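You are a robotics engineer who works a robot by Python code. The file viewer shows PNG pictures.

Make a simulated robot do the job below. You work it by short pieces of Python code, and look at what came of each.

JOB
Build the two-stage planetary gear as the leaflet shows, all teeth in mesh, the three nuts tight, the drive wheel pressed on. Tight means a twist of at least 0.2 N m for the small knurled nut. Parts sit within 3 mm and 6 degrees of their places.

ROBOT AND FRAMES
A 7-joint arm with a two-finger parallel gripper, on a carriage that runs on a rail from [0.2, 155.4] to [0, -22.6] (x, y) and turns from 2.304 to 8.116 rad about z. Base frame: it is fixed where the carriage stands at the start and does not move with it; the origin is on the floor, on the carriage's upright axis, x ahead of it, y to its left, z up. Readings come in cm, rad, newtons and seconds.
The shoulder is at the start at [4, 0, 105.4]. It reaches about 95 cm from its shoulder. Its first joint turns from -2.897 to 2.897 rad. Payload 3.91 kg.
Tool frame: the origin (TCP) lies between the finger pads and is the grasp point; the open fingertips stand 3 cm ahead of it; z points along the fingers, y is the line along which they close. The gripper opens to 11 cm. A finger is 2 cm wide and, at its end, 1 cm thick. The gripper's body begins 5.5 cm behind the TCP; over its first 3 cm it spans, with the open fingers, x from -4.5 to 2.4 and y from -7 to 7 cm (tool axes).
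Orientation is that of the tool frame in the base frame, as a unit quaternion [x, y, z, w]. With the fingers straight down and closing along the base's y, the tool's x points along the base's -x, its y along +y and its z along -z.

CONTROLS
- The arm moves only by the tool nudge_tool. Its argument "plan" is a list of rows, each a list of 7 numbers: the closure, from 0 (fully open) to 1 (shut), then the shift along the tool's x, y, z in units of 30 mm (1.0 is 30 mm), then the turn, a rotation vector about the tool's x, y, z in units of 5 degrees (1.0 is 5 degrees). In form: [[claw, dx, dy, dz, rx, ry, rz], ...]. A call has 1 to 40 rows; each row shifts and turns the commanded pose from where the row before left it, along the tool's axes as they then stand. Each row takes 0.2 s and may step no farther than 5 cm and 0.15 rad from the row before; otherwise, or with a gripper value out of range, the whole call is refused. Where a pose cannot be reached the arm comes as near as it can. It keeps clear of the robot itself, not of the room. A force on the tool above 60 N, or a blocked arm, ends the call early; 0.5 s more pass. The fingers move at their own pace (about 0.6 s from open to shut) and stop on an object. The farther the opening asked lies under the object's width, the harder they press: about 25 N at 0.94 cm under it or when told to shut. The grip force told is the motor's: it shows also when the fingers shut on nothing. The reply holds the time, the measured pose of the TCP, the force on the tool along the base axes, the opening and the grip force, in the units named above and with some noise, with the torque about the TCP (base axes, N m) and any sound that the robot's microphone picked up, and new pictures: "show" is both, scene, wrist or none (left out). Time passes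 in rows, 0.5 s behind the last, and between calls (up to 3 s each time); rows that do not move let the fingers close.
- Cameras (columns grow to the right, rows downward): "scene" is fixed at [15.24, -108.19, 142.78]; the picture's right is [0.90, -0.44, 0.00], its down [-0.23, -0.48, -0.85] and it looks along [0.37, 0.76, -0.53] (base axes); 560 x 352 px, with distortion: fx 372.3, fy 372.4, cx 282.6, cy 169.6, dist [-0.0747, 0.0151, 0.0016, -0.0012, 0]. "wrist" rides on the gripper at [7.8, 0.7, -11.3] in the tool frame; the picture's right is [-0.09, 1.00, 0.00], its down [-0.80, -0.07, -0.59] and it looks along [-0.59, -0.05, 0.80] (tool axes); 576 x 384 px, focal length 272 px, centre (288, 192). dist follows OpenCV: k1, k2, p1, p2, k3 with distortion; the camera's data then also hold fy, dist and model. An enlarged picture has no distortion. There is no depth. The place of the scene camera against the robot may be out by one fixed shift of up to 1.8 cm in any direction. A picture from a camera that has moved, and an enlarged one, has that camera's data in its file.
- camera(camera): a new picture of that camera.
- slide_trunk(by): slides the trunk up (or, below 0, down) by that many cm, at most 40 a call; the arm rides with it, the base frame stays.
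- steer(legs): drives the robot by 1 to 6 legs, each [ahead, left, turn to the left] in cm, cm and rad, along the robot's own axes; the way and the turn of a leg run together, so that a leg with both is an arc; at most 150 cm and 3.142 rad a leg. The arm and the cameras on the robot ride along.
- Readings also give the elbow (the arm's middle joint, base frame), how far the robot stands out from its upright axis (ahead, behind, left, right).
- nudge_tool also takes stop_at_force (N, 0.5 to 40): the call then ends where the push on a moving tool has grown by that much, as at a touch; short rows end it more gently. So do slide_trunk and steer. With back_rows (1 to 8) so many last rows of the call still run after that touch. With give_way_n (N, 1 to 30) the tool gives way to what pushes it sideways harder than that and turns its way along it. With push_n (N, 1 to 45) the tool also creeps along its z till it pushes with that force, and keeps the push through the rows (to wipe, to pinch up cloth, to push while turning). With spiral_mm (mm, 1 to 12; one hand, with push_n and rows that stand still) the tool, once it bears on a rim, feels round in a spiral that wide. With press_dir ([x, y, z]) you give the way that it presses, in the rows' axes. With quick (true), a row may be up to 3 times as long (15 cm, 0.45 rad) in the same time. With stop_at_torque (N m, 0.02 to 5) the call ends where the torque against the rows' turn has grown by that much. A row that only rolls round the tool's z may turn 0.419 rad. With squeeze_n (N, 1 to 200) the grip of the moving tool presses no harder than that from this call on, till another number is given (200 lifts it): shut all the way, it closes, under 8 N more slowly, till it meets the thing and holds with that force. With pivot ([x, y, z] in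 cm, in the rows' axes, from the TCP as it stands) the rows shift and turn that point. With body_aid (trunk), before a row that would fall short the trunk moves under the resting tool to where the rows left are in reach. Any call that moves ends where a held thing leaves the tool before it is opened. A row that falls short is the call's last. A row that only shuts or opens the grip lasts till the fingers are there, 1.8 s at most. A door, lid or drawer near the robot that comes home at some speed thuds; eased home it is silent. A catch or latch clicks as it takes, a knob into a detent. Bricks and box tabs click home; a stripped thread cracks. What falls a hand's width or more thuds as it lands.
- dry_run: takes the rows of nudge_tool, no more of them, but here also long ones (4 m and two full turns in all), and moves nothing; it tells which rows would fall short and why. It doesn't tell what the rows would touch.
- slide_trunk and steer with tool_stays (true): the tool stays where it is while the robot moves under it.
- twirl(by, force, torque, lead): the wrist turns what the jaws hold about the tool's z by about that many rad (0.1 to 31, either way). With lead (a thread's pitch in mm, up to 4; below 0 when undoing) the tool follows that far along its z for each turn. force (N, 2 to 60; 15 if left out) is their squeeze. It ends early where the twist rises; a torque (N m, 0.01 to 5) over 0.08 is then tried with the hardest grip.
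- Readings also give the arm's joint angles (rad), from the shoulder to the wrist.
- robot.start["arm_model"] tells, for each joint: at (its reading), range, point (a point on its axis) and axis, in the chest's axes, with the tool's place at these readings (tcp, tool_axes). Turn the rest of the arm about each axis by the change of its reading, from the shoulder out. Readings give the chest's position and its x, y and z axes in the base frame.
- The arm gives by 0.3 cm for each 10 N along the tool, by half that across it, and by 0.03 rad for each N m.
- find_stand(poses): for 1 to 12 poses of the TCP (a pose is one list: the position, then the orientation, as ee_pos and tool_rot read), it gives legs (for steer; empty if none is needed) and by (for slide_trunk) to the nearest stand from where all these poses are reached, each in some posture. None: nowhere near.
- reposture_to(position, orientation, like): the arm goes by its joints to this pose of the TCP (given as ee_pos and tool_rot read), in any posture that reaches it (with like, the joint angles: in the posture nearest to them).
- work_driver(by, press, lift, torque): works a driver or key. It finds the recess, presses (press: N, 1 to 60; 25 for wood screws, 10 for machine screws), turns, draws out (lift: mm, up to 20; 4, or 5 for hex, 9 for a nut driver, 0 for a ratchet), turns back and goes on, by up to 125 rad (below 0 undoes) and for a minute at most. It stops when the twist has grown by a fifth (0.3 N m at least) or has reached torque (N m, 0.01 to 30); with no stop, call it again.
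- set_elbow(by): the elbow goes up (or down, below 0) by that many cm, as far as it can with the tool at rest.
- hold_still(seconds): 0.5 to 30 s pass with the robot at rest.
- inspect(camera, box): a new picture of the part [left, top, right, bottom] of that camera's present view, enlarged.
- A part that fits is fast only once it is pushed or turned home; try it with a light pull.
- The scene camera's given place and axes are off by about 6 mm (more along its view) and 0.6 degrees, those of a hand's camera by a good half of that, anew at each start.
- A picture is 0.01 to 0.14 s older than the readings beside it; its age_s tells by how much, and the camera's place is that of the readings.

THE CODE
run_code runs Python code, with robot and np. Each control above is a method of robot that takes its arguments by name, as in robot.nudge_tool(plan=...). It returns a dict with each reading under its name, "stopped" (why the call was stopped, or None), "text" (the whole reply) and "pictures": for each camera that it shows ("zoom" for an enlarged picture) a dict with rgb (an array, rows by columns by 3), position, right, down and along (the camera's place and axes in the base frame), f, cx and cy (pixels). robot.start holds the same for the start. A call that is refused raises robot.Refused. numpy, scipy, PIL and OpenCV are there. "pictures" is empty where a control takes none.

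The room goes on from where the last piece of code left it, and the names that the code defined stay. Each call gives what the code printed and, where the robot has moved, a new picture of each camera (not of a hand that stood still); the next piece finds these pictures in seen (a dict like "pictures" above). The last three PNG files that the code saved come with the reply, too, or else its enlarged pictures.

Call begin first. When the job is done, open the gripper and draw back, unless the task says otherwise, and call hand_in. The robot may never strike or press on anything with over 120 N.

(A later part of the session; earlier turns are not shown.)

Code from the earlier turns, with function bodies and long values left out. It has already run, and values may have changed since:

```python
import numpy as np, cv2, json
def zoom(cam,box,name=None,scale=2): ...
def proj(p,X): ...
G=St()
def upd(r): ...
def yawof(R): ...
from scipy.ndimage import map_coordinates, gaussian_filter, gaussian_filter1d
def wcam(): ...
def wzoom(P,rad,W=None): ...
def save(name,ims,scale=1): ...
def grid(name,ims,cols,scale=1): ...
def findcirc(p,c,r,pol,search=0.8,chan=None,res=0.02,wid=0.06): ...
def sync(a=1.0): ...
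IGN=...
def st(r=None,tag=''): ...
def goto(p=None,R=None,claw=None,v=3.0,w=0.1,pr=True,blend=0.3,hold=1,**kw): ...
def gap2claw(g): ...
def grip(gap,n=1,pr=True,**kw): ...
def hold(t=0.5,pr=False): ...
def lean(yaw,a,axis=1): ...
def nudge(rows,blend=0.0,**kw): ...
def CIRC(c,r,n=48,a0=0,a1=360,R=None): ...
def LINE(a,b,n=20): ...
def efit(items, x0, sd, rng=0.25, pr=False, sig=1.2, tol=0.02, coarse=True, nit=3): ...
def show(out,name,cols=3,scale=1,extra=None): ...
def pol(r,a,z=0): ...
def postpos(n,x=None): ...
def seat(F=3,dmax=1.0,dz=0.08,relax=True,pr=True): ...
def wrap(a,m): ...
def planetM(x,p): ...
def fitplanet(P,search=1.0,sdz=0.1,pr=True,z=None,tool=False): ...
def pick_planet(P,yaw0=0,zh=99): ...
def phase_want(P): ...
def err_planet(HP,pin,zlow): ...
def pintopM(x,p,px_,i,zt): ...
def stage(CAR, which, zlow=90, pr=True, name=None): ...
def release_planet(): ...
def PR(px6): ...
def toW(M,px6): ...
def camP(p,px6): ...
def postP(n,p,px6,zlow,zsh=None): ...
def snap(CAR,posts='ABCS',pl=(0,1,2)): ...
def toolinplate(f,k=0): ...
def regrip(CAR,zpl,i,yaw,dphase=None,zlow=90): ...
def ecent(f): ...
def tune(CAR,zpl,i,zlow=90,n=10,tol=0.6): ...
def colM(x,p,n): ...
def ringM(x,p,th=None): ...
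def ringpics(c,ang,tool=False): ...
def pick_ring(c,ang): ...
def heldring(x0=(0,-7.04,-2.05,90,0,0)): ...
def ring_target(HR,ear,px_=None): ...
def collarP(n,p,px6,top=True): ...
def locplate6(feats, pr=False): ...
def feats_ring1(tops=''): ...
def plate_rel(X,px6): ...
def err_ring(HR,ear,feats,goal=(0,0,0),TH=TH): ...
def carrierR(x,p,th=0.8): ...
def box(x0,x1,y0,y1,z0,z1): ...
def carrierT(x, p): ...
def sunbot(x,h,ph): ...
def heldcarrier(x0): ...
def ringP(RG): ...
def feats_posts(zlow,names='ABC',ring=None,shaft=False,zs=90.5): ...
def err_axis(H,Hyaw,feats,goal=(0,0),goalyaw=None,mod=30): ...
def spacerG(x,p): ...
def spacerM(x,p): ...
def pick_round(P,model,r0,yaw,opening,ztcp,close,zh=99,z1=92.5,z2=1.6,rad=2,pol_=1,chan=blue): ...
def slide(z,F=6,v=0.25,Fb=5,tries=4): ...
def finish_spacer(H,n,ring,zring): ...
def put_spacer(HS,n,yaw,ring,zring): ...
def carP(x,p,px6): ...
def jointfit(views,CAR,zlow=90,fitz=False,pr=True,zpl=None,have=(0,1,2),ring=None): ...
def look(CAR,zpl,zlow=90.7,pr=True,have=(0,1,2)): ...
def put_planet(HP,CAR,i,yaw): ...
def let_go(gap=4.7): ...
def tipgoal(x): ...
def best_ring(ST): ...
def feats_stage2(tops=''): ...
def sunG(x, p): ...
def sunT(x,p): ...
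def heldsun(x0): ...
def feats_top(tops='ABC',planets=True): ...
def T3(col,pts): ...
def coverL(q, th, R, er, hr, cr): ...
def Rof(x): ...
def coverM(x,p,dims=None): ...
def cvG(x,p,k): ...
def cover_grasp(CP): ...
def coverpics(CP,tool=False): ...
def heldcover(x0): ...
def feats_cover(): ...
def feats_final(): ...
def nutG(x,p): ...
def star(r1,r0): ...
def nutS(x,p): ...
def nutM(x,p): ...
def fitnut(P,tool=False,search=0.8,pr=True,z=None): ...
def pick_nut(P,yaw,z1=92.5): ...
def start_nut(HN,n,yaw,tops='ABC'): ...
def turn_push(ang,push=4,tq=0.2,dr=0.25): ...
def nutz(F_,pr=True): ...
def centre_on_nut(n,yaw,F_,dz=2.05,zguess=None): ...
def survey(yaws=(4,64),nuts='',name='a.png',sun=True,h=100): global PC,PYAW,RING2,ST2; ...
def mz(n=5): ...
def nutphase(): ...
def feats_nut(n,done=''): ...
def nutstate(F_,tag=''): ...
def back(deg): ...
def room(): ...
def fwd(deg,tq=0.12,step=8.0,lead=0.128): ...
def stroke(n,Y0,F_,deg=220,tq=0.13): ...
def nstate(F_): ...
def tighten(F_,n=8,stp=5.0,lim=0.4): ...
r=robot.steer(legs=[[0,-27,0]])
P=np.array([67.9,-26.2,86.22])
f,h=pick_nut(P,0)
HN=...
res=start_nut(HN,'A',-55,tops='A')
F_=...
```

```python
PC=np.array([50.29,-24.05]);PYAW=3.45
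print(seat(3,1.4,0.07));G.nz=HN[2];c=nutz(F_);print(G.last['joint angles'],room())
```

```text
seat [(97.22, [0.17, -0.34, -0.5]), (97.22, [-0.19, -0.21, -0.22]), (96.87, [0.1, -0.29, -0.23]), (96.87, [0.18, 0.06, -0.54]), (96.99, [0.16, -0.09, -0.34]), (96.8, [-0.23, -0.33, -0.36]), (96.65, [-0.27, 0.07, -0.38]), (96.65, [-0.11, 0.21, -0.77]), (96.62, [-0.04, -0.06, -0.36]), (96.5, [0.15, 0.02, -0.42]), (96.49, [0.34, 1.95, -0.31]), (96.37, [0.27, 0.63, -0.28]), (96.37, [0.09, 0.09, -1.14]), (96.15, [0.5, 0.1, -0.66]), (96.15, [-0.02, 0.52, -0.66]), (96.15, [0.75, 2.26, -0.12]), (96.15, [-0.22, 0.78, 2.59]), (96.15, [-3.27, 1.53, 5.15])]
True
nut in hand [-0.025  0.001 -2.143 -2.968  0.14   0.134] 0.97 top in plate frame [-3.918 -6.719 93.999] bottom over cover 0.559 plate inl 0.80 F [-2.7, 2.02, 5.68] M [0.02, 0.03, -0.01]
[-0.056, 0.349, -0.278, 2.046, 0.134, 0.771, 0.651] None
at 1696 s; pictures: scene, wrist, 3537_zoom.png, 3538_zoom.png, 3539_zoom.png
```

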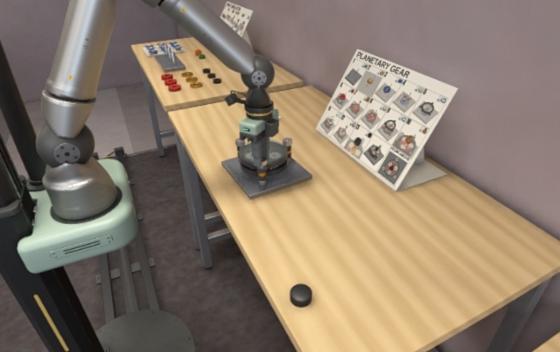

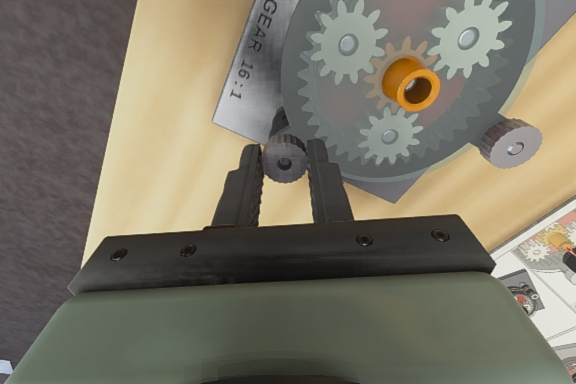

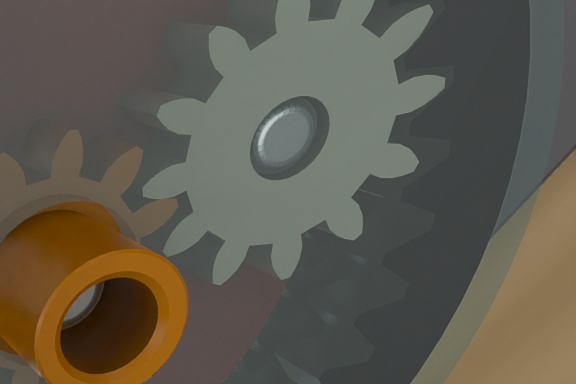

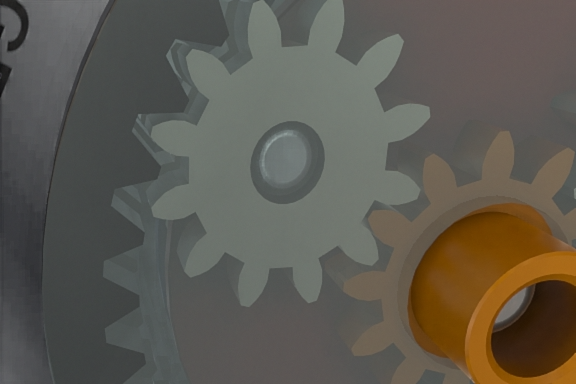

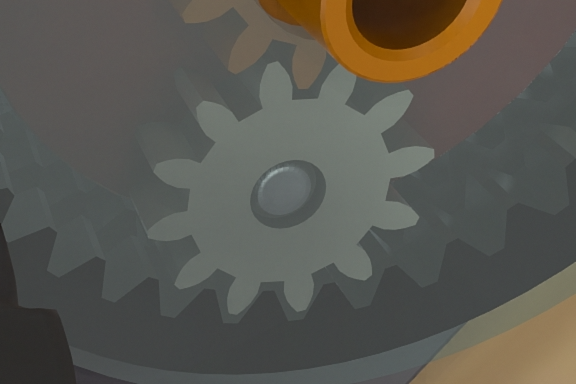

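```python
tot=0
for k in range(2):
    y0=yawof(G.R);r=turn_push(1.25);tot+=wrap(y0-yawof(G.R),360)
    print(room(),G.last['joint angles'])
    if r['stopped']: break
    hold(0.5,True)
grip(3.9);sync();back(tot/2);back(tot/2)
zt=centre_on_nut('A',-40,F_)
```

```text
t 1697.9 p [46.81, -31.09, 96.12] yaw -126.51 z [-0.004  0.003 -1.   ] F [-4.3, 1.5, 2.7] M [0.02, -0.04, 0.02] gap 2.61 25.1  
[1.92, -5.934] [-0.276, 0.382, -0.541, 2.047, 0.279, 0.785, 1.772]
 t 1698.4 p [46.81, -31.09, 96.12] yaw -126.77 z [-0.002  0.004 -1.   ] F [-3.07, 1.68, 2.59] M [-0.01, -0.02, 0.02] gap 2.61 25.0  
 t 1699.9 p [46.81, -31.09, 96.1] yaw 161.81 z [-0.004  0.003 -1.   ] F [-2.7, 1.7, 3.3] M [-0.02, 0.05, 0.05] gap 2.59 25.0  
[0.698, -6.283] [-0.504, 0.459, -0.831, 2.047, 0.463, 0.833, 2.857]
 t 1700.4 p [46.81, -31.09, 96.1] yaw 161.81 z [-0.006  0.003 -1.   ] F [-2.14, 1.61, 2.56] M [-0.01, 0.08, 0.02] gap 2.59 24.8  
 t 1702.0 p [46.87, -31.21, 96.21] yaw 161.94 z [-0.004  0.003 -1.   ] F [-0.23, 0.27, 0.03] M [-0.01, -0.02, -0.03] gap 3.9 0.1  
nut top 93.883 (free fit 93.878) bottom over cover 0.443 inl 1.00
  tool off [-0.041  0.128 -0.013] inl 0.82
  tool off [ 0.008 -0.008 -0.01 ] inl 0.81
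at 1708 s; pictures: scene, wrist, 3562_zoom.png, 3563_zoom.png, 3564_zoom.png
```

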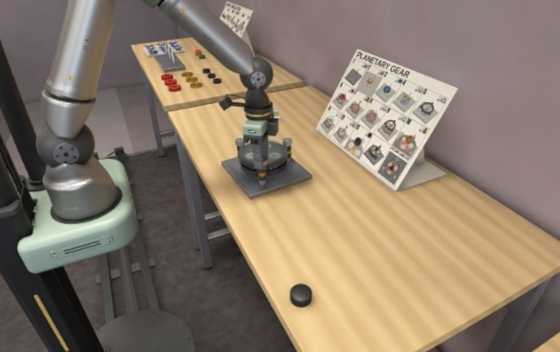

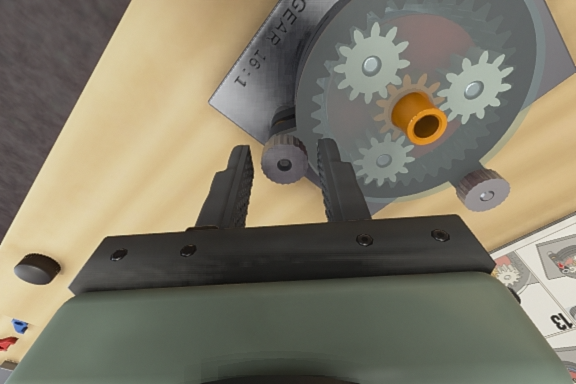

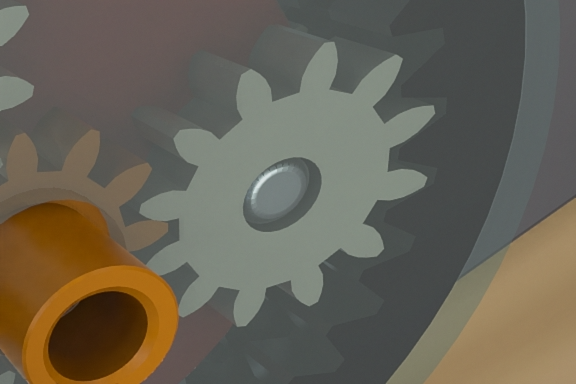

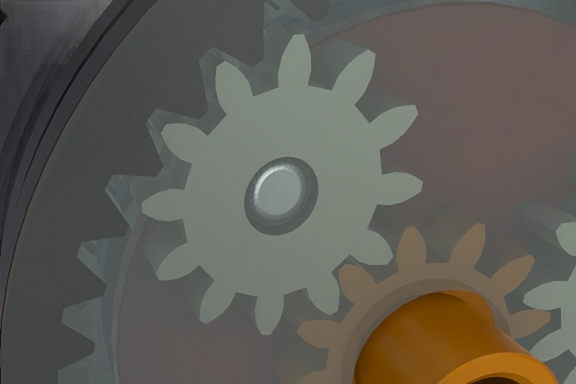

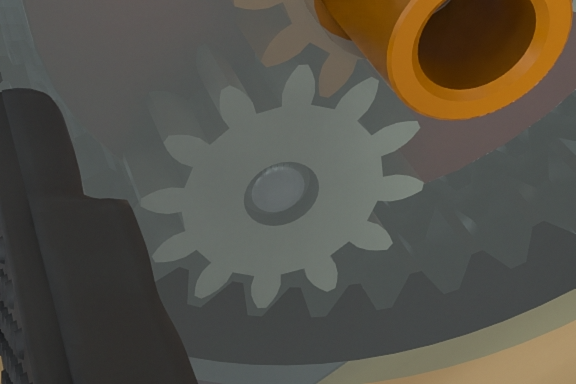

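```python
def stroke2(n,Yv,pre,F_,deg=220,tq=0.13):
    if pre: back(pre)
    grip(1.7,n=1,pr=False);hold(0.5)
    y0=yawof(G.R)
    r=fwd(deg,tq);s=r['stopped'];r=hold(0.5);print('   rest M',r['moment'],'F',r['mean force'])
    turned=(y0-yawof(G.R)+20)%360-20
    grip(3.9,pr=False);sync()
    b=turned-pre
    if b>100: back(b/2);back(b/2)
    elif abs(b)>3: back(b)
    zt=centre_on_nut(n,Yv,F_)
    return s,zt
for k in range(3):
    s,zt=stroke2('A',-40,80,F_)
    if s: break
```

```text
turned 198 t 1717.4 p [46.68, -31.1, 95.84] yaw 179.77 z [-0.    -0.004 -1.   ] F [-1.5, -3.0, -0.5] M [0.0, -0.01, 0.05] gap 2.6 22.9  
   rest M [-0.03, -0.06, 0.0] F [-1.58, -3.59, -0.09]
nut top 93.814 (free fit 93.878) bottom over cover 0.374 inl 0.99
  tool off [ 0.07  -0.009 -0.087] inl 0.81
  tool off [ 0.074 -0.014  0.022] inl 0.81
  tool off [-0.018  0.039  0.013] inl 0.80
turned 197 t 1734.9 p [46.8, -31.0, 95.86] yaw -179.54 z [-0.     0.002 -1.   ] F [-0.5, 0.3, -2.8] M [0.0, 0.02, -0.07] gap 2.64 22.1  
   rest M [0.01, -0.02, -0.01] F [-0.31, -0.22, -2.84]
nut top 93.722 (free fit 93.756) bottom over cover 0.282 inl 0.98
  tool off [-0.082 -0.027 -0.005] inl 0.81
  tool off [ 0.007 -0.07  -0.018] inl 0.80
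  tool off [ 0.048  0.031 -0.018] inl 0.81
  tool off [-0.041  0.067 -0.016] inl 0.82
  tool off [-0.042  0.064 -0.02 ] inl 0.82
  tool off [-0.015  0.002 -0.014] inl 0.80
turned 198 t 1755.7 p [46.71, -31.15, 95.75] yaw 180.00 z [-0.002 -0.002 -1.   ] F [-0.2, -3.7, 0.7] M [-0.02, -0.03, 0.09] gap 2.63 23.7  
   rest M [-0.04, 0.0, -0.01] F [-0.66, -3.37, 0.03]
nut top 93.664 (free fit 93.682) bottom over cover 0.224 inl 0.98
  tool off [ 0.03  -0.112 -0.003] inl 0.82
  tool off [-0.014  0.014 -0.004] inl 0.81
at 1762 s; pictures: scene, wrist, 3678_zoom.png, 3679_zoom.png, 3680_zoom.png
```

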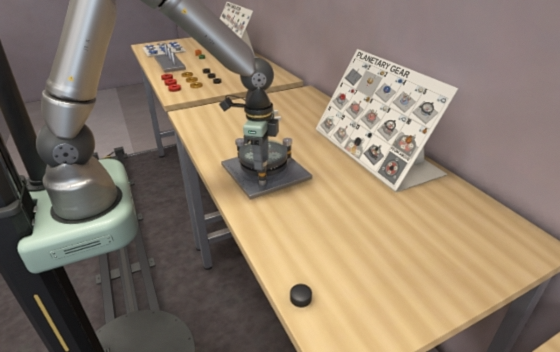

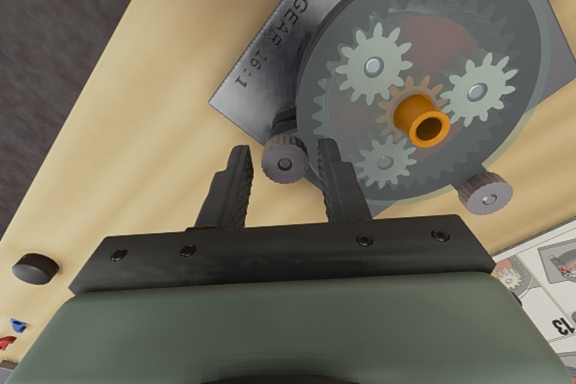

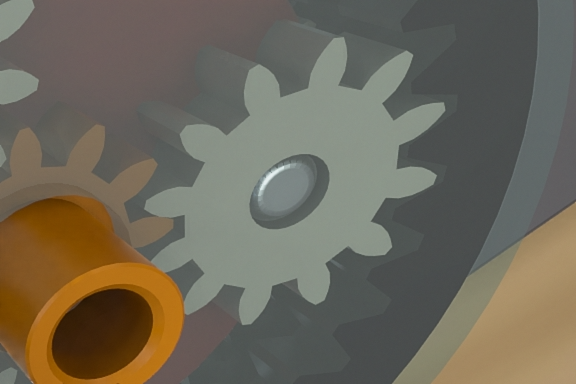

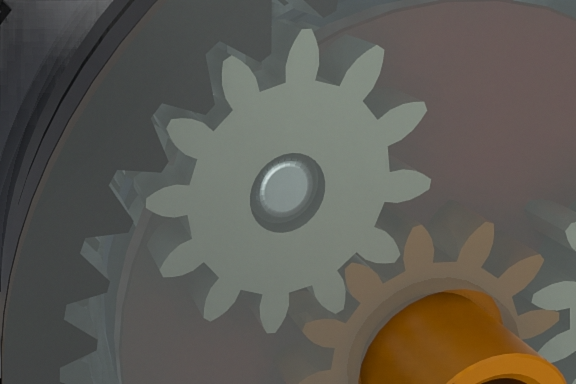

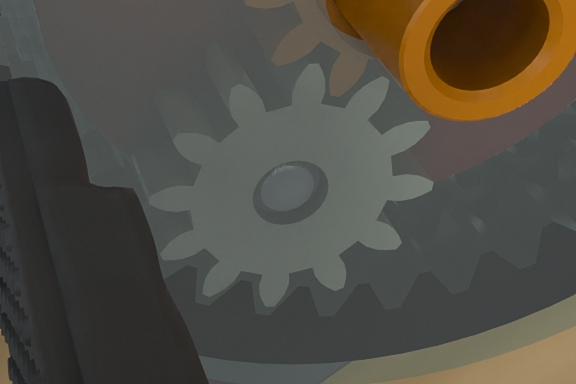

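```python
for k in range(5):
    s,zt=stroke2('A',-40,80,F_)
    if s: break
hold();wcam();print(locplate6(F_)['x'])
```

```text
turned 197 t 1771.5 p [46.79, -31.15, 95.72] yaw 179.77 z [-0.004 -0.002 -1.   ] F [-3.4, 0.8, 0.1] M [0.01, 0.04, 0.05] gap 2.65 22.4  
   rest M [0.04, 0.09, 0.02] F [-2.77, 0.64, 0.05]
nut top 93.570 (free fit 93.640) bottom over cover 0.130 inl 1.00
  tool off [-0.061  0.026 -0.104] inl 0.82
  tool off [ 0.027 -0.023 -0.016] inl 0.81
turned 197 t 1787.9 p [46.84, -31.13, 95.56] yaw -179.77 z [ 0.  0. -1.] F [2.4, -0.1, -0.1] M [0.07, -0.1, 0.0] gap 2.61 21.5  
   rest M [0.04, -0.05, 0.01] F [2.66, -1.05, 0.04]
nut top 93.504 (free fit 93.584) bottom over cover 0.064 inl 0.99
  tool off [ 0.059 -0.039 -0.134] inl 0.82
  tool off [-0.031  0.003 -0.022] inl 0.82
turned 196 t 1805.2 p [46.71, -31.03, 95.58] yaw -179.43 z [-0.004  0.004 -1.   ] F [-2.6, 0.7, -0.6] M [0.01, 0.03, 0.14] gap 2.61 22.5  
   rest M [0.12, 0.08, 0.1] F [-3.0, 1.0, -0.39]
nut top 93.440 (free fit 93.485) bottom over cover -0.000 inl 0.98
  tool off [-0.02   0.018 -0.058] inl 0.81
turned 13 t 1815.2 p [46.8, -31.08, 95.5] yaw 25.65 z [ 0.    -0.002 -1.   ] F [0.1, 1.1, 0.1] M [0.06, 0.06, -0.14] gap 2.59 22.4 STOP: stopped in row 3: the torque grew by the amount asked; the commanded pose is now the measured one [('stopped in row 3', 'the torque grew by the amount asked; the commanded pose is now the measured one')]
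   rest M [-0.07, -0.03, -0.04] F [0.41, 0.58, 0.02]
nut top 93.418 (free fit 93.473) bottom over cover -0.022 inl 0.95
  tool off [ 0.001 -0.037 -0.06 ] inl 0.82
[ 50.301 -24.027   0.078   3.495   0.037  -0.057]
at 1820 s; pictures: scene, wrist, 3769_zoom.png, 3770_zoom.png, 3771_zoom.png
```

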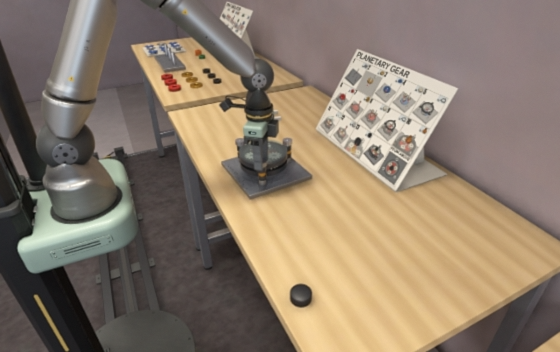

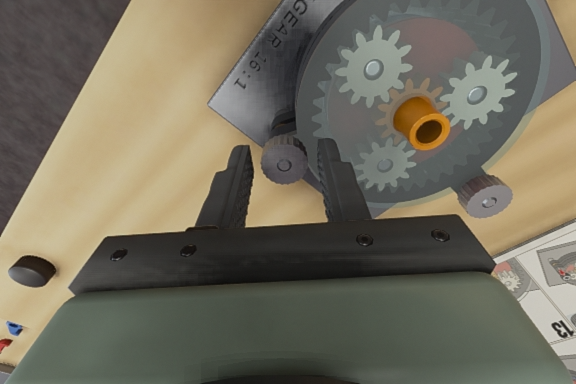

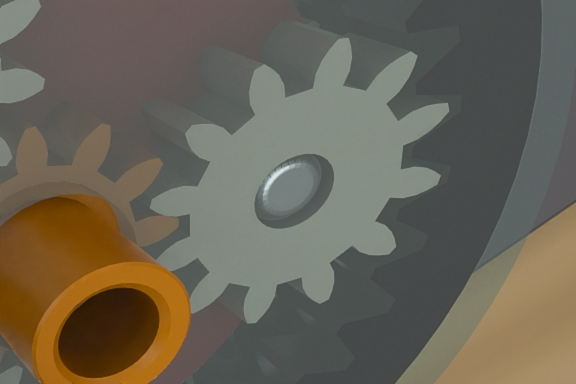

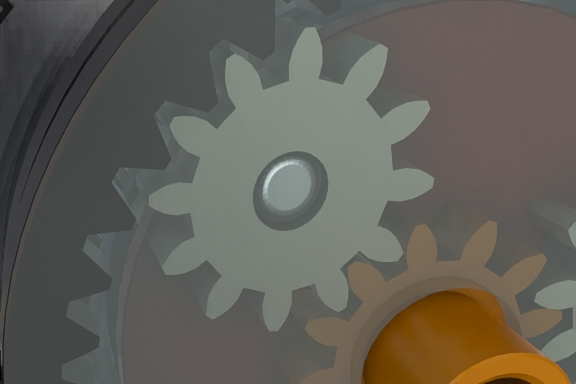

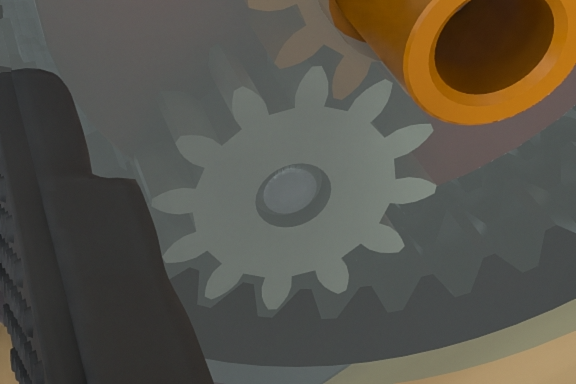

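```python
def tighten(F_,n=8,stp=5.0,lim=0.4):
    ph0,px6,h=nstate(F_);tot=0;Ms=[]
    for k in range(n):
        r=nudge([[G.claw,0,0,0,0,0,stp/4/5]]*4,stop_at_torque=0.42);M=r['moment'][2];Ms.append(M)
        ph,px6,h=nstate(F_);d=wrap(ph0-ph-stp/2,15)+stp/2;tot+=d;ph0=ph
        print('step %d Mz %.2f F %s gap %.2f nut turned %.1f (sum %.1f) plate %s'%(k,M,r['ft_force'],r['finger_gap'],d,tot,px6[[0,1,3]]),r['stopped'] or '',[(q,r[q]) for q in r if q not in IGN] or '')
        if r['stopped'] or M>lim: break
        if max(Ms)>0.27 and d<1.5 and M<max(Ms)-0.05: break
grip(0,n=2);tighten(F_,20)
```

```text
t 1820.3 p [46.76, -31.09, 95.4] yaw -39.77 z [-0.001 -0.002 -1.   ] F [-0.46, -0.53, 0.18] M [-0.01, 0.02, -0.06] gap 2.6 25.1  
step 0 Mz 0.14 F [-2.0, 1.6, 0.5] gap 2.60 nut turned 4.1 (sum 4.1) plate [ 50.379 -24.141   2.999]  
step 1 Mz 0.18 F [0.1, -0.6, -0.2] gap 2.60 nut turned 5.0 (sum 9.1) plate [ 50.234 -24.023   3.186]  
step 2 Mz 0.19 F [0.0, -0.1, 0.3] gap 2.60 nut turned 5.0 (sum 14.2) plate [ 50.278 -24.086   3.145]  
step 3 Mz 0.21 F [0.3, -1.5, 0.1] gap 2.60 nut turned 4.9 (sum 19.1) plate [ 50.313 -24.238   2.803]  
step 4 Mz 0.20 F [0.8, 0.0, -0.6] gap 2.60 nut turned 5.1 (sum 24.2) plate [ 50.254 -24.038   2.882]  
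step 5 Mz 0.25 F [0.2, -0.8, 0.4] gap 2.60 nut turned 5.0 (sum 29.2) plate [ 50.279 -24.115   2.853]  
step 6 Mz 0.22 F [-1.0, 0.4, 0.8] gap 2.60 nut turned 5.1 (sum 34.3) plate [ 50.423 -23.998   3.002]  
step 7 Mz 0.26 F [-0.2, 1.0, 2.8] gap 2.60 nut turned 5.0 (sum 39.3) plate [ 50.388 -24.095   2.852]  
step 8 Mz 0.28 F [1.0, 1.8, 1.2] gap 2.60 nut turned 4.6 (sum 43.9) plate [ 50.422 -24.157   3.008]  
step 9 Mz 0.30 F [0.1, -0.3, -0.5] gap 2.60 nut turned 5.1 (sum 49.0) plate [ 50.221 -24.025   3.216]  
step 10 Mz 0.31 F [0.0, -0.2, -0.7] gap 2.61 nut turned 4.9 (sum 53.9) plate [ 50.246 -24.089   3.048]  
step 11 Mz 0.22 F [-0.8, -0.5, 3.0] gap 2.65 nut turned 1.7 (sum 55.6) plate [ 50.239 -24.044   3.141]  
step 12 Mz 0.21 F [0.7, -0.4, -0.2] gap 2.65 nut turned -0.1 (sum 55.4) plate [ 50.254 -23.953   2.989]
at 1834 s; pictures: scene, wrist, 3872_zoom.png, 3873_zoom.png, 3874_zoom.png
```

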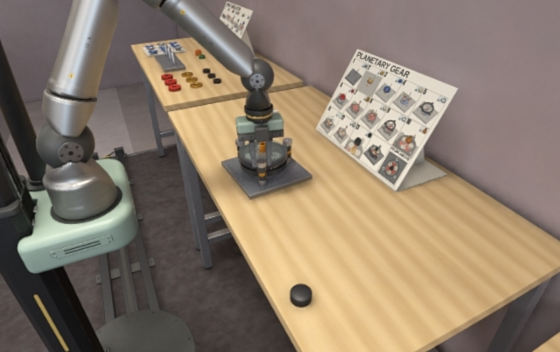

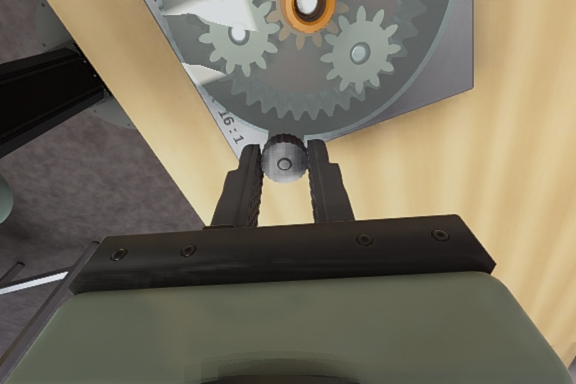

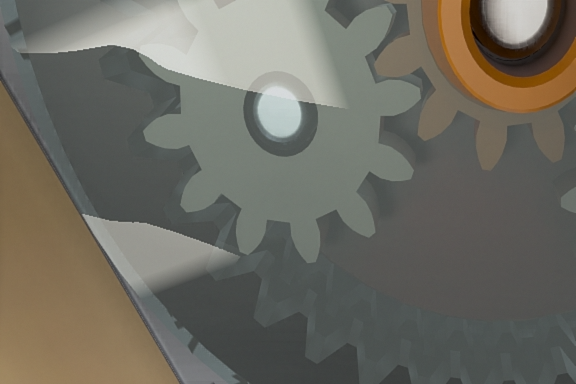

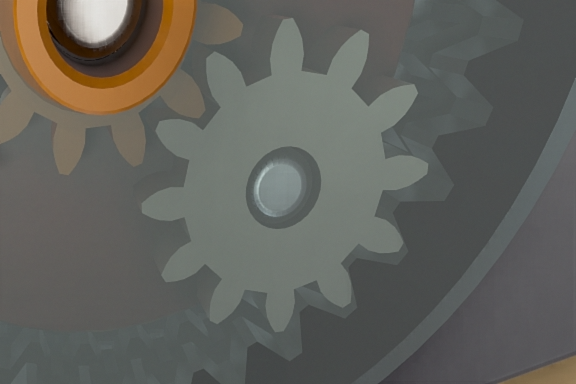

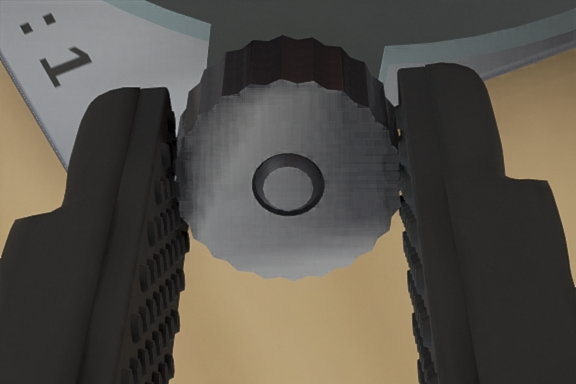

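```python
def visit(n,yaw):
    global F_
    T=postpos(n)
    goto([None,None,100.5],v=1,pr=False)
    y0=yawof(G.cR)
    if abs(wrap(yaw-y0,360))>100: goto([(T[0]+G.cp[0])/2,(T[1]+G.cp[1])/2,100.5],(yaw+y0)/2,pr=False)
    goto([T[0],T[1],100.5],yaw,claw=gap2claw(4.2),pr=False);goto([None,None,97.0],v=1,pr=False)
    F_=feats_top('')
    centre_on_nut(n,yaw,F_,dz=3.55,zguess=93.43)
    r=goto([None,None,G.cp[2]-1.5],v=0.3,blend=0,stop_at_force=4)
    G.nz=-2.05
    if not r['stopped']: centre_on_nut(n,yaw,F_)
    return r['stopped']
grip(3.9);sync()
PC=np.array([50.28,-24.05]);PYAW=3.15
if not visit('B',90):
    grip(0,n=2);tighten(F_,9)
```

```text
t 1834.1 p [46.78, -31.14, 95.42] yaw -104.86 z [ 0.  0. -1.] F [0.31, 0.14, -0.03] M [0.01, 0.01, 0.01] gap 3.88 0.0  
nut top 93.424 (free fit 93.451) bottom over cover -0.016 inl 1.00
  tool off [-0.124 -0.016 -0.084] inl 0.78
  tool off [0.009 0.029 0.019] inl 0.78
 t 1850.1 p [45.85, -17.4, 95.47] yaw 89.84 z [ 0.001  0.001 -1.   ] F [0.7, 1.1, -0.4] M [0.0, 0.01, -0.01] gap 4.16 0.1  
nut top 93.435 (free fit 93.497) bottom over cover -0.005 inl 0.96
  tool off [-0.016 -0.063 -0.073] inl 0.79
  tool off [0.029 0.028 0.022] inl 0.80
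 t 1852.9 p [45.85, -17.47, 95.45] yaw 90.16 z [ 0.001  0.001 -1.   ] F [0.84, 0.51, 0.17] M [-0.02, -0.04, 0.04] gap 2.6 25.3  
step 0 Mz 0.27 F [-0.2, 0.4, 0.8] gap 2.61 nut turned 0.1 (sum 0.1) plate [ 50.18  -24.162   3.402]  
step 1 Mz 0.32 F [0.2, 0.4, 0.7] gap 2.61 nut turned 3.9 (sum 4.1) plate [ 50.345 -24.1     3.194]  
step 2 Mz 0.34 F [-0.3, 0.2, -0.3] gap 2.62 nut turned 4.4 (sum 8.5) plate [ 50.229 -24.148   3.046]  
step 3 Mz 0.38 F [-0.5, 0.3, 0.3] gap 2.62 nut turned 4.2 (sum 12.7) plate [ 50.253 -24.066   3.003]  
step 4 Mz 0.34 F [0.5, -0.2, 0.8] gap 2.64 nut turned 3.0 (sum 15.7) plate [ 50.258 -24.205   2.869]  
step 5 Mz 0.24 F [0.5, -0.3, 0.2] gap 2.66 nut turned -0.1 (sum 15.7) plate [ 50.223 -24.172   2.933]
at 1859 s; pictures: scene, wrist, 3964_zoom.png, 3965_zoom.png, 3966_zoom.png
```

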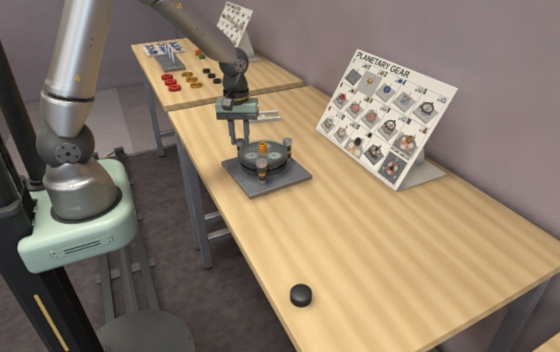

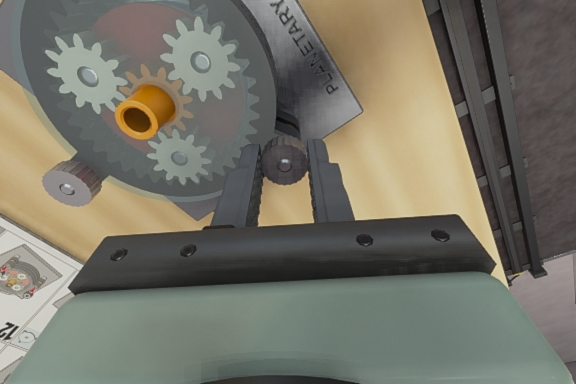

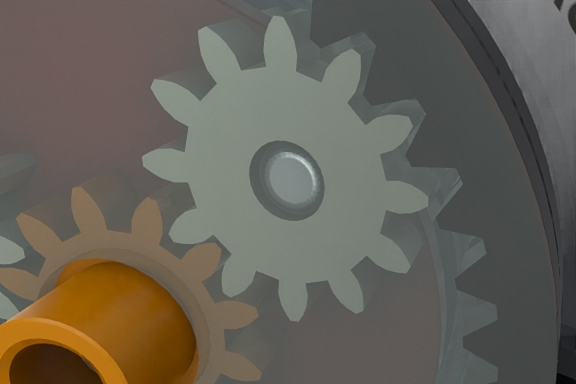

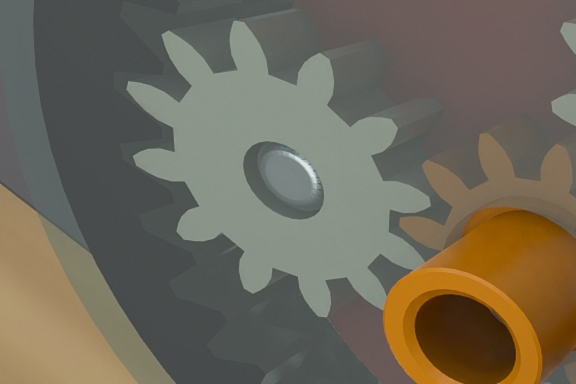

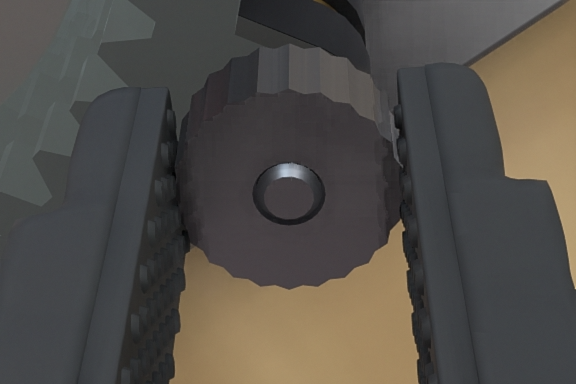

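```python
grip(3.9);sync();goto([None,None,102],v=1,pr=False)
goto([55,-35,103],0,claw=0,pr=False);goto([66,-40,103],0,pr=False)
goto([66,-40,103],lean(0,-0.0) if False else 0,pr=False)
z1=zoom('scene',[355,130,430,195],None);z2=zoom('scene',[275,275,330,315],None)
save('a.png',[z1,z2],1.4)
st()
```

```text
t 1859.6 p [45.85, -17.48, 95.45] yaw 60.00 z [-0.001  0.002 -1.   ] F [-0.13, -0.38, 0.23] M [-0.02, -0.03, 0.0] gap 3.97 0.1  
 t 1867.3 p [66.15, -40.06, 102.97] yaw 0.11 z [-0.002 -0.002 -1.   ] F [0.0, -1.0, -0.5] M [0.02, 0.02, -0.01] gap 10.98 0.0
at 1867 s; pictures: scene, wrist, a.png
```

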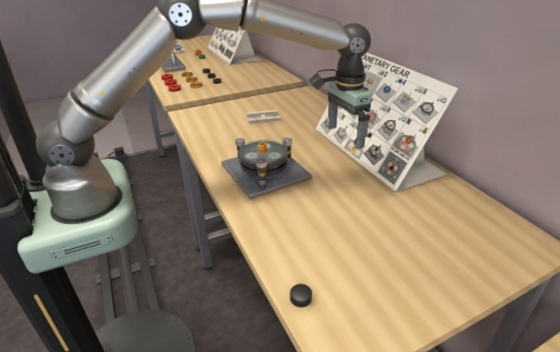

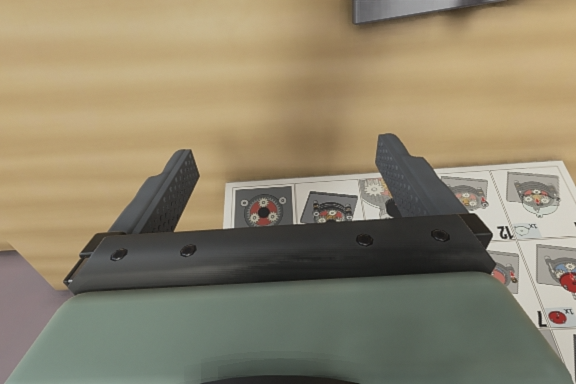

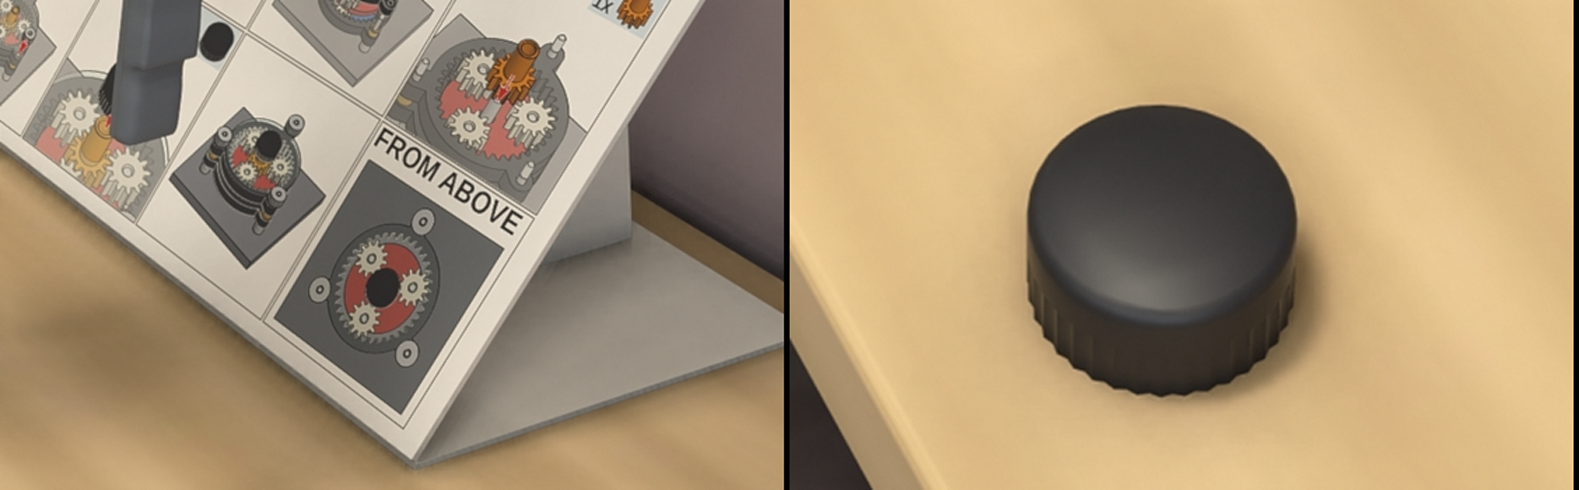

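```python
goto([66,-33,103],lean(0,-18),pr=True);hold();wcam()
z=zoom('wrist',[130,90,400,270],'a.png',2)
```

```text
 t 1869.2 p [66.01, -32.89, 102.96] yaw -0.00 z [ 0.314  0.    -0.949] F [0.0, 1.2, -1.2] M [-0.01, 0.0, 0.01] gap 10.98 0.1
at 1870 s; pictures: scene, wrist, a.png
```

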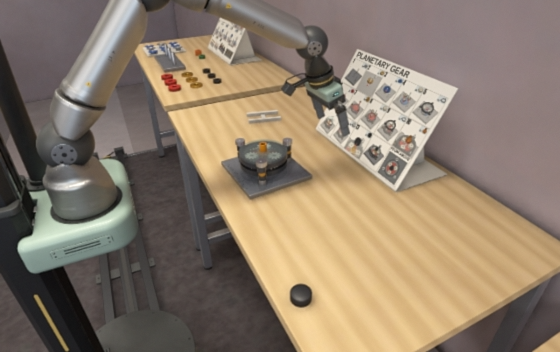

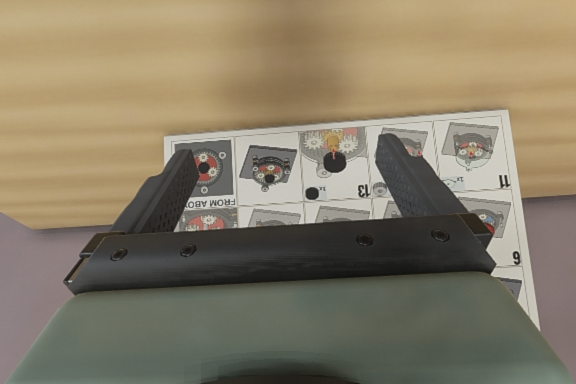

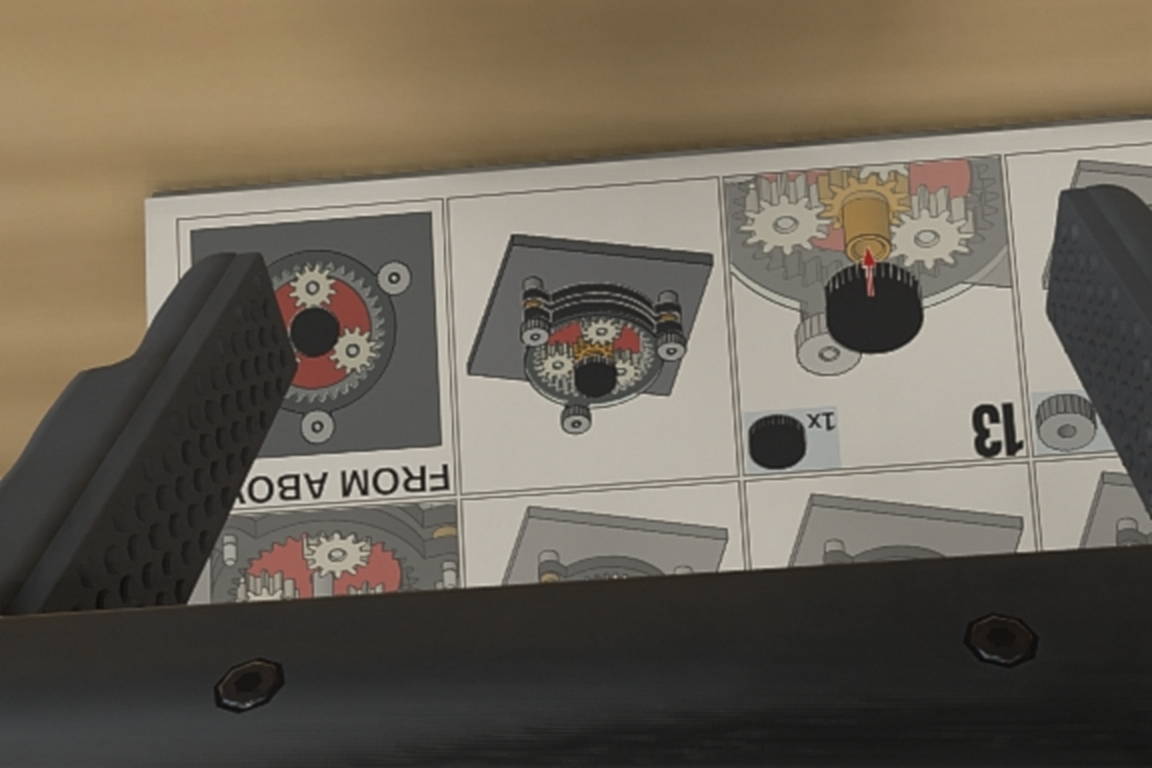

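```python
z1=zoom('wrist',[288,122,381,184],None);z2=zoom('wrist',[228,138,312,194],None)
save('a.png',[z1['rgb'][::-1,::-1],z2['rgb'][::-1,::-1]],1.5)
goto([60,-45,103],0,pr=False);goto([39,-68,99],0,claw=gap2claw(7),pr=True);hold();wcam()
save('b.png',[wzoom([39,-68,86],5)],1.5)
```

```text
t 1874.5 p [39.08, -67.83, 99.0] yaw 0.11 z [ 0.002  0.    -1.   ] F [-0.3, 0.2, 0.1] M [0.04, -0.03, 0.01] gap 6.98 0.0
at 1875 s; pictures: scene, wrist, a.png, b.png
```

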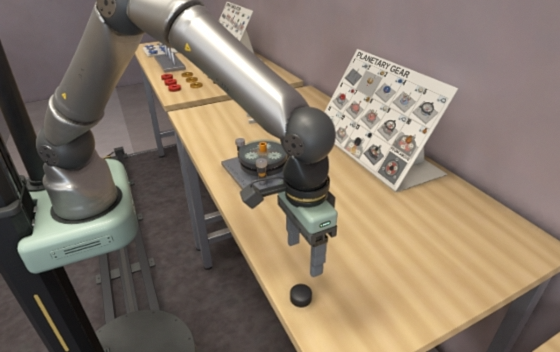

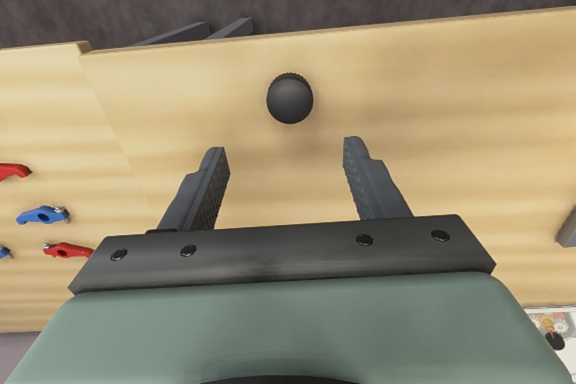

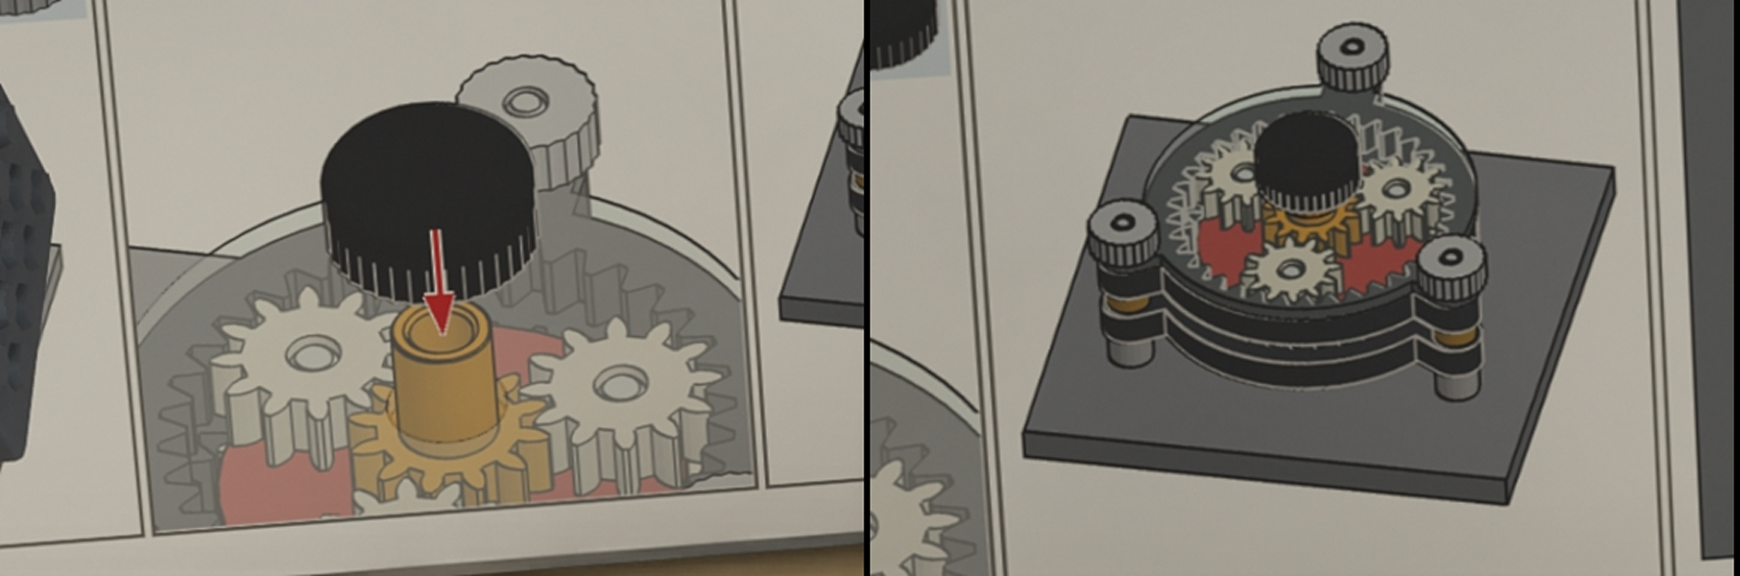

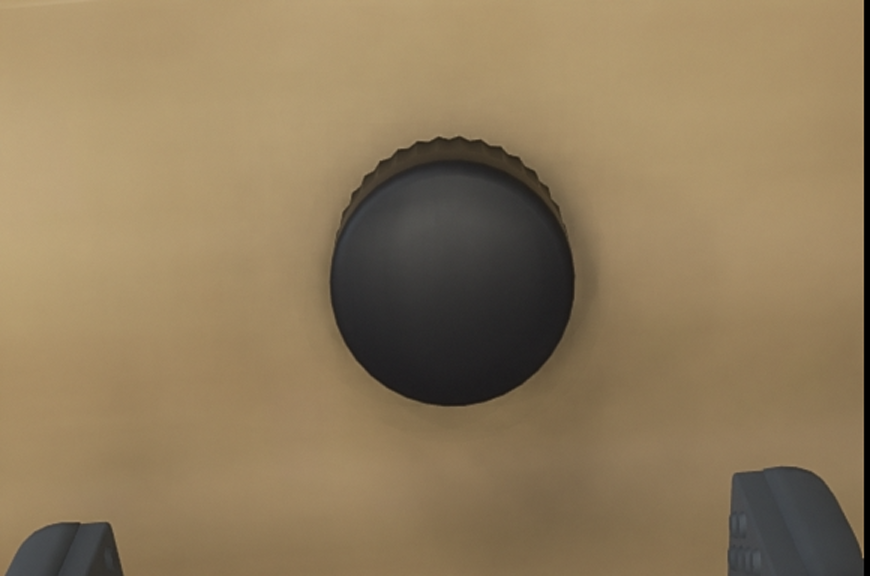

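```python
VW=[]
for yaw in (0,70,-70):
    goto([39,-68,93.5],yaw,pr=False);hold();wcam();VW.append(wzoom([38.9,-67.9,86.2],3.4))
grid('a.png',VW,3,1.0)
```

```text
at 1887 s; pictures: scene, wrist, a.png
```

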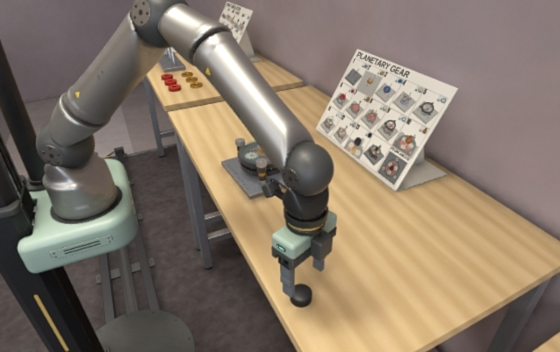

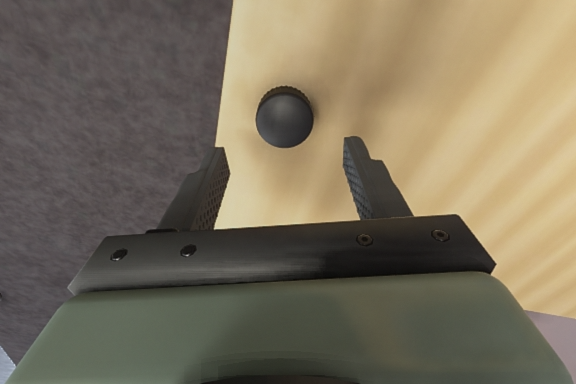

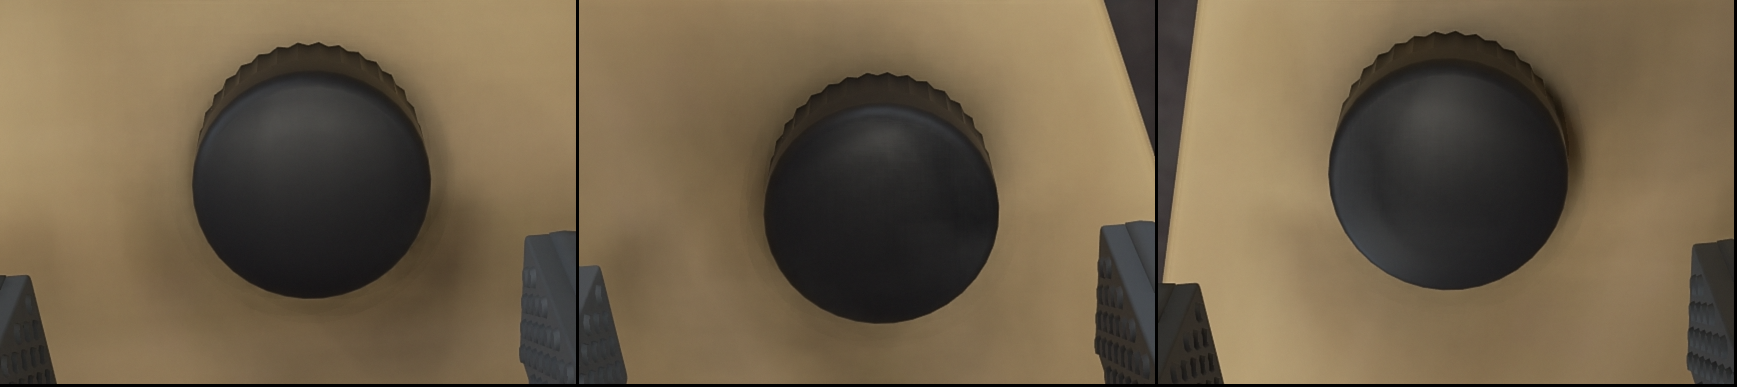

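```python
def knurl(N,r0,r1,ph,a0,a1):
    o=[]
    for k in range(N):
        a=ph+k*360/N
        for s in (-1,1):
            am=a+s*90/N
            if (am-a0)%360<a1-a0: o.append(LINE(pol(r1,a),pol(r0,a+s*180/N),2))
    return np.vstack(o)
def camaz(p,c): return np.degrees(np.arctan2(p['position'][1]-c[1],p['position'][0]-c[0]))
for p in VW:
    p['az']=camaz(p,[39,-68]);p['c']=findcirc(p,np.array([38.9,-67.9,87.0]),2.0,0,1.0,None,wid=0.1);print(p['c'],p['az'])
c0=np.mean([p['c'] for p in VW],0)
def m1(x,p): return np.vstack([CIRC([x[0],x[1],x[2]],x[3],60,p['az']+85,p['az']+275),CIRC([x[0],x[1],x[4]],x[5],30,p['az']-50,p['az']+50)])
f=efit([(p,m1) for p in VW],[c0[0],c0[1],87.0,2.0,84.97,1.98],[.15,.15,.3,.08,.03,.08],rng=0.4,pr=True,nit=4,tol=0.03)
show(f,'a.png',3,1.0)
# count the knurl
p=VW[1];x=f['x'];th=np.arange(-50,50,0.25)+p['az'];rr=np.arange(1.7,2.3,0.005);prof=[]
for a in th:
    uv=proj(p,np.array([[x[0],x[1],x[4]]])+np.outer(rr,pol(1,a)))-0.5
    I=map_coordinates(p['rgb'][...,0].astype(float),[uv[:,1],uv[:,0]],order=1);prof.append(rr[np.argmax(gaussian_filter1d(I,2,order=1))])
prof=np.array(prof)
print([(N,round(float(abs(np.mean((prof-prof.mean())*np.exp(1j*N*np.radians(th))))),4)) for N in (24,28,30,32,36,40,48)],prof.min(),prof.max(),np.percentile(prof,[5,50,95]))
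```

```text
[ 38.64 -67.5   87.  ] 174.18743771000004
[ 38.74 -67.62  87.  ] -115.19014044201828
[ 38.82 -67.46  87.  ] 103.68178772764328
fit [ 38.798 -67.486  86.658   2.046  84.969   2.032] sd [0.004 0.003 0.018 0.006 0.028 0.008] inl 0.79 [(83, 90), (85, 90), (45, 90)]
[(24, 0.0011), (28, 0.0008), (30, 0.0025), (32, 0.0004), (36, 0.0117), (40, 0.0018), (48, 0.0011)] 1.9949999999999937 2.0599999999999925 [2.    2.025 2.05 ]
at 1887 s; pictures: a.png
```

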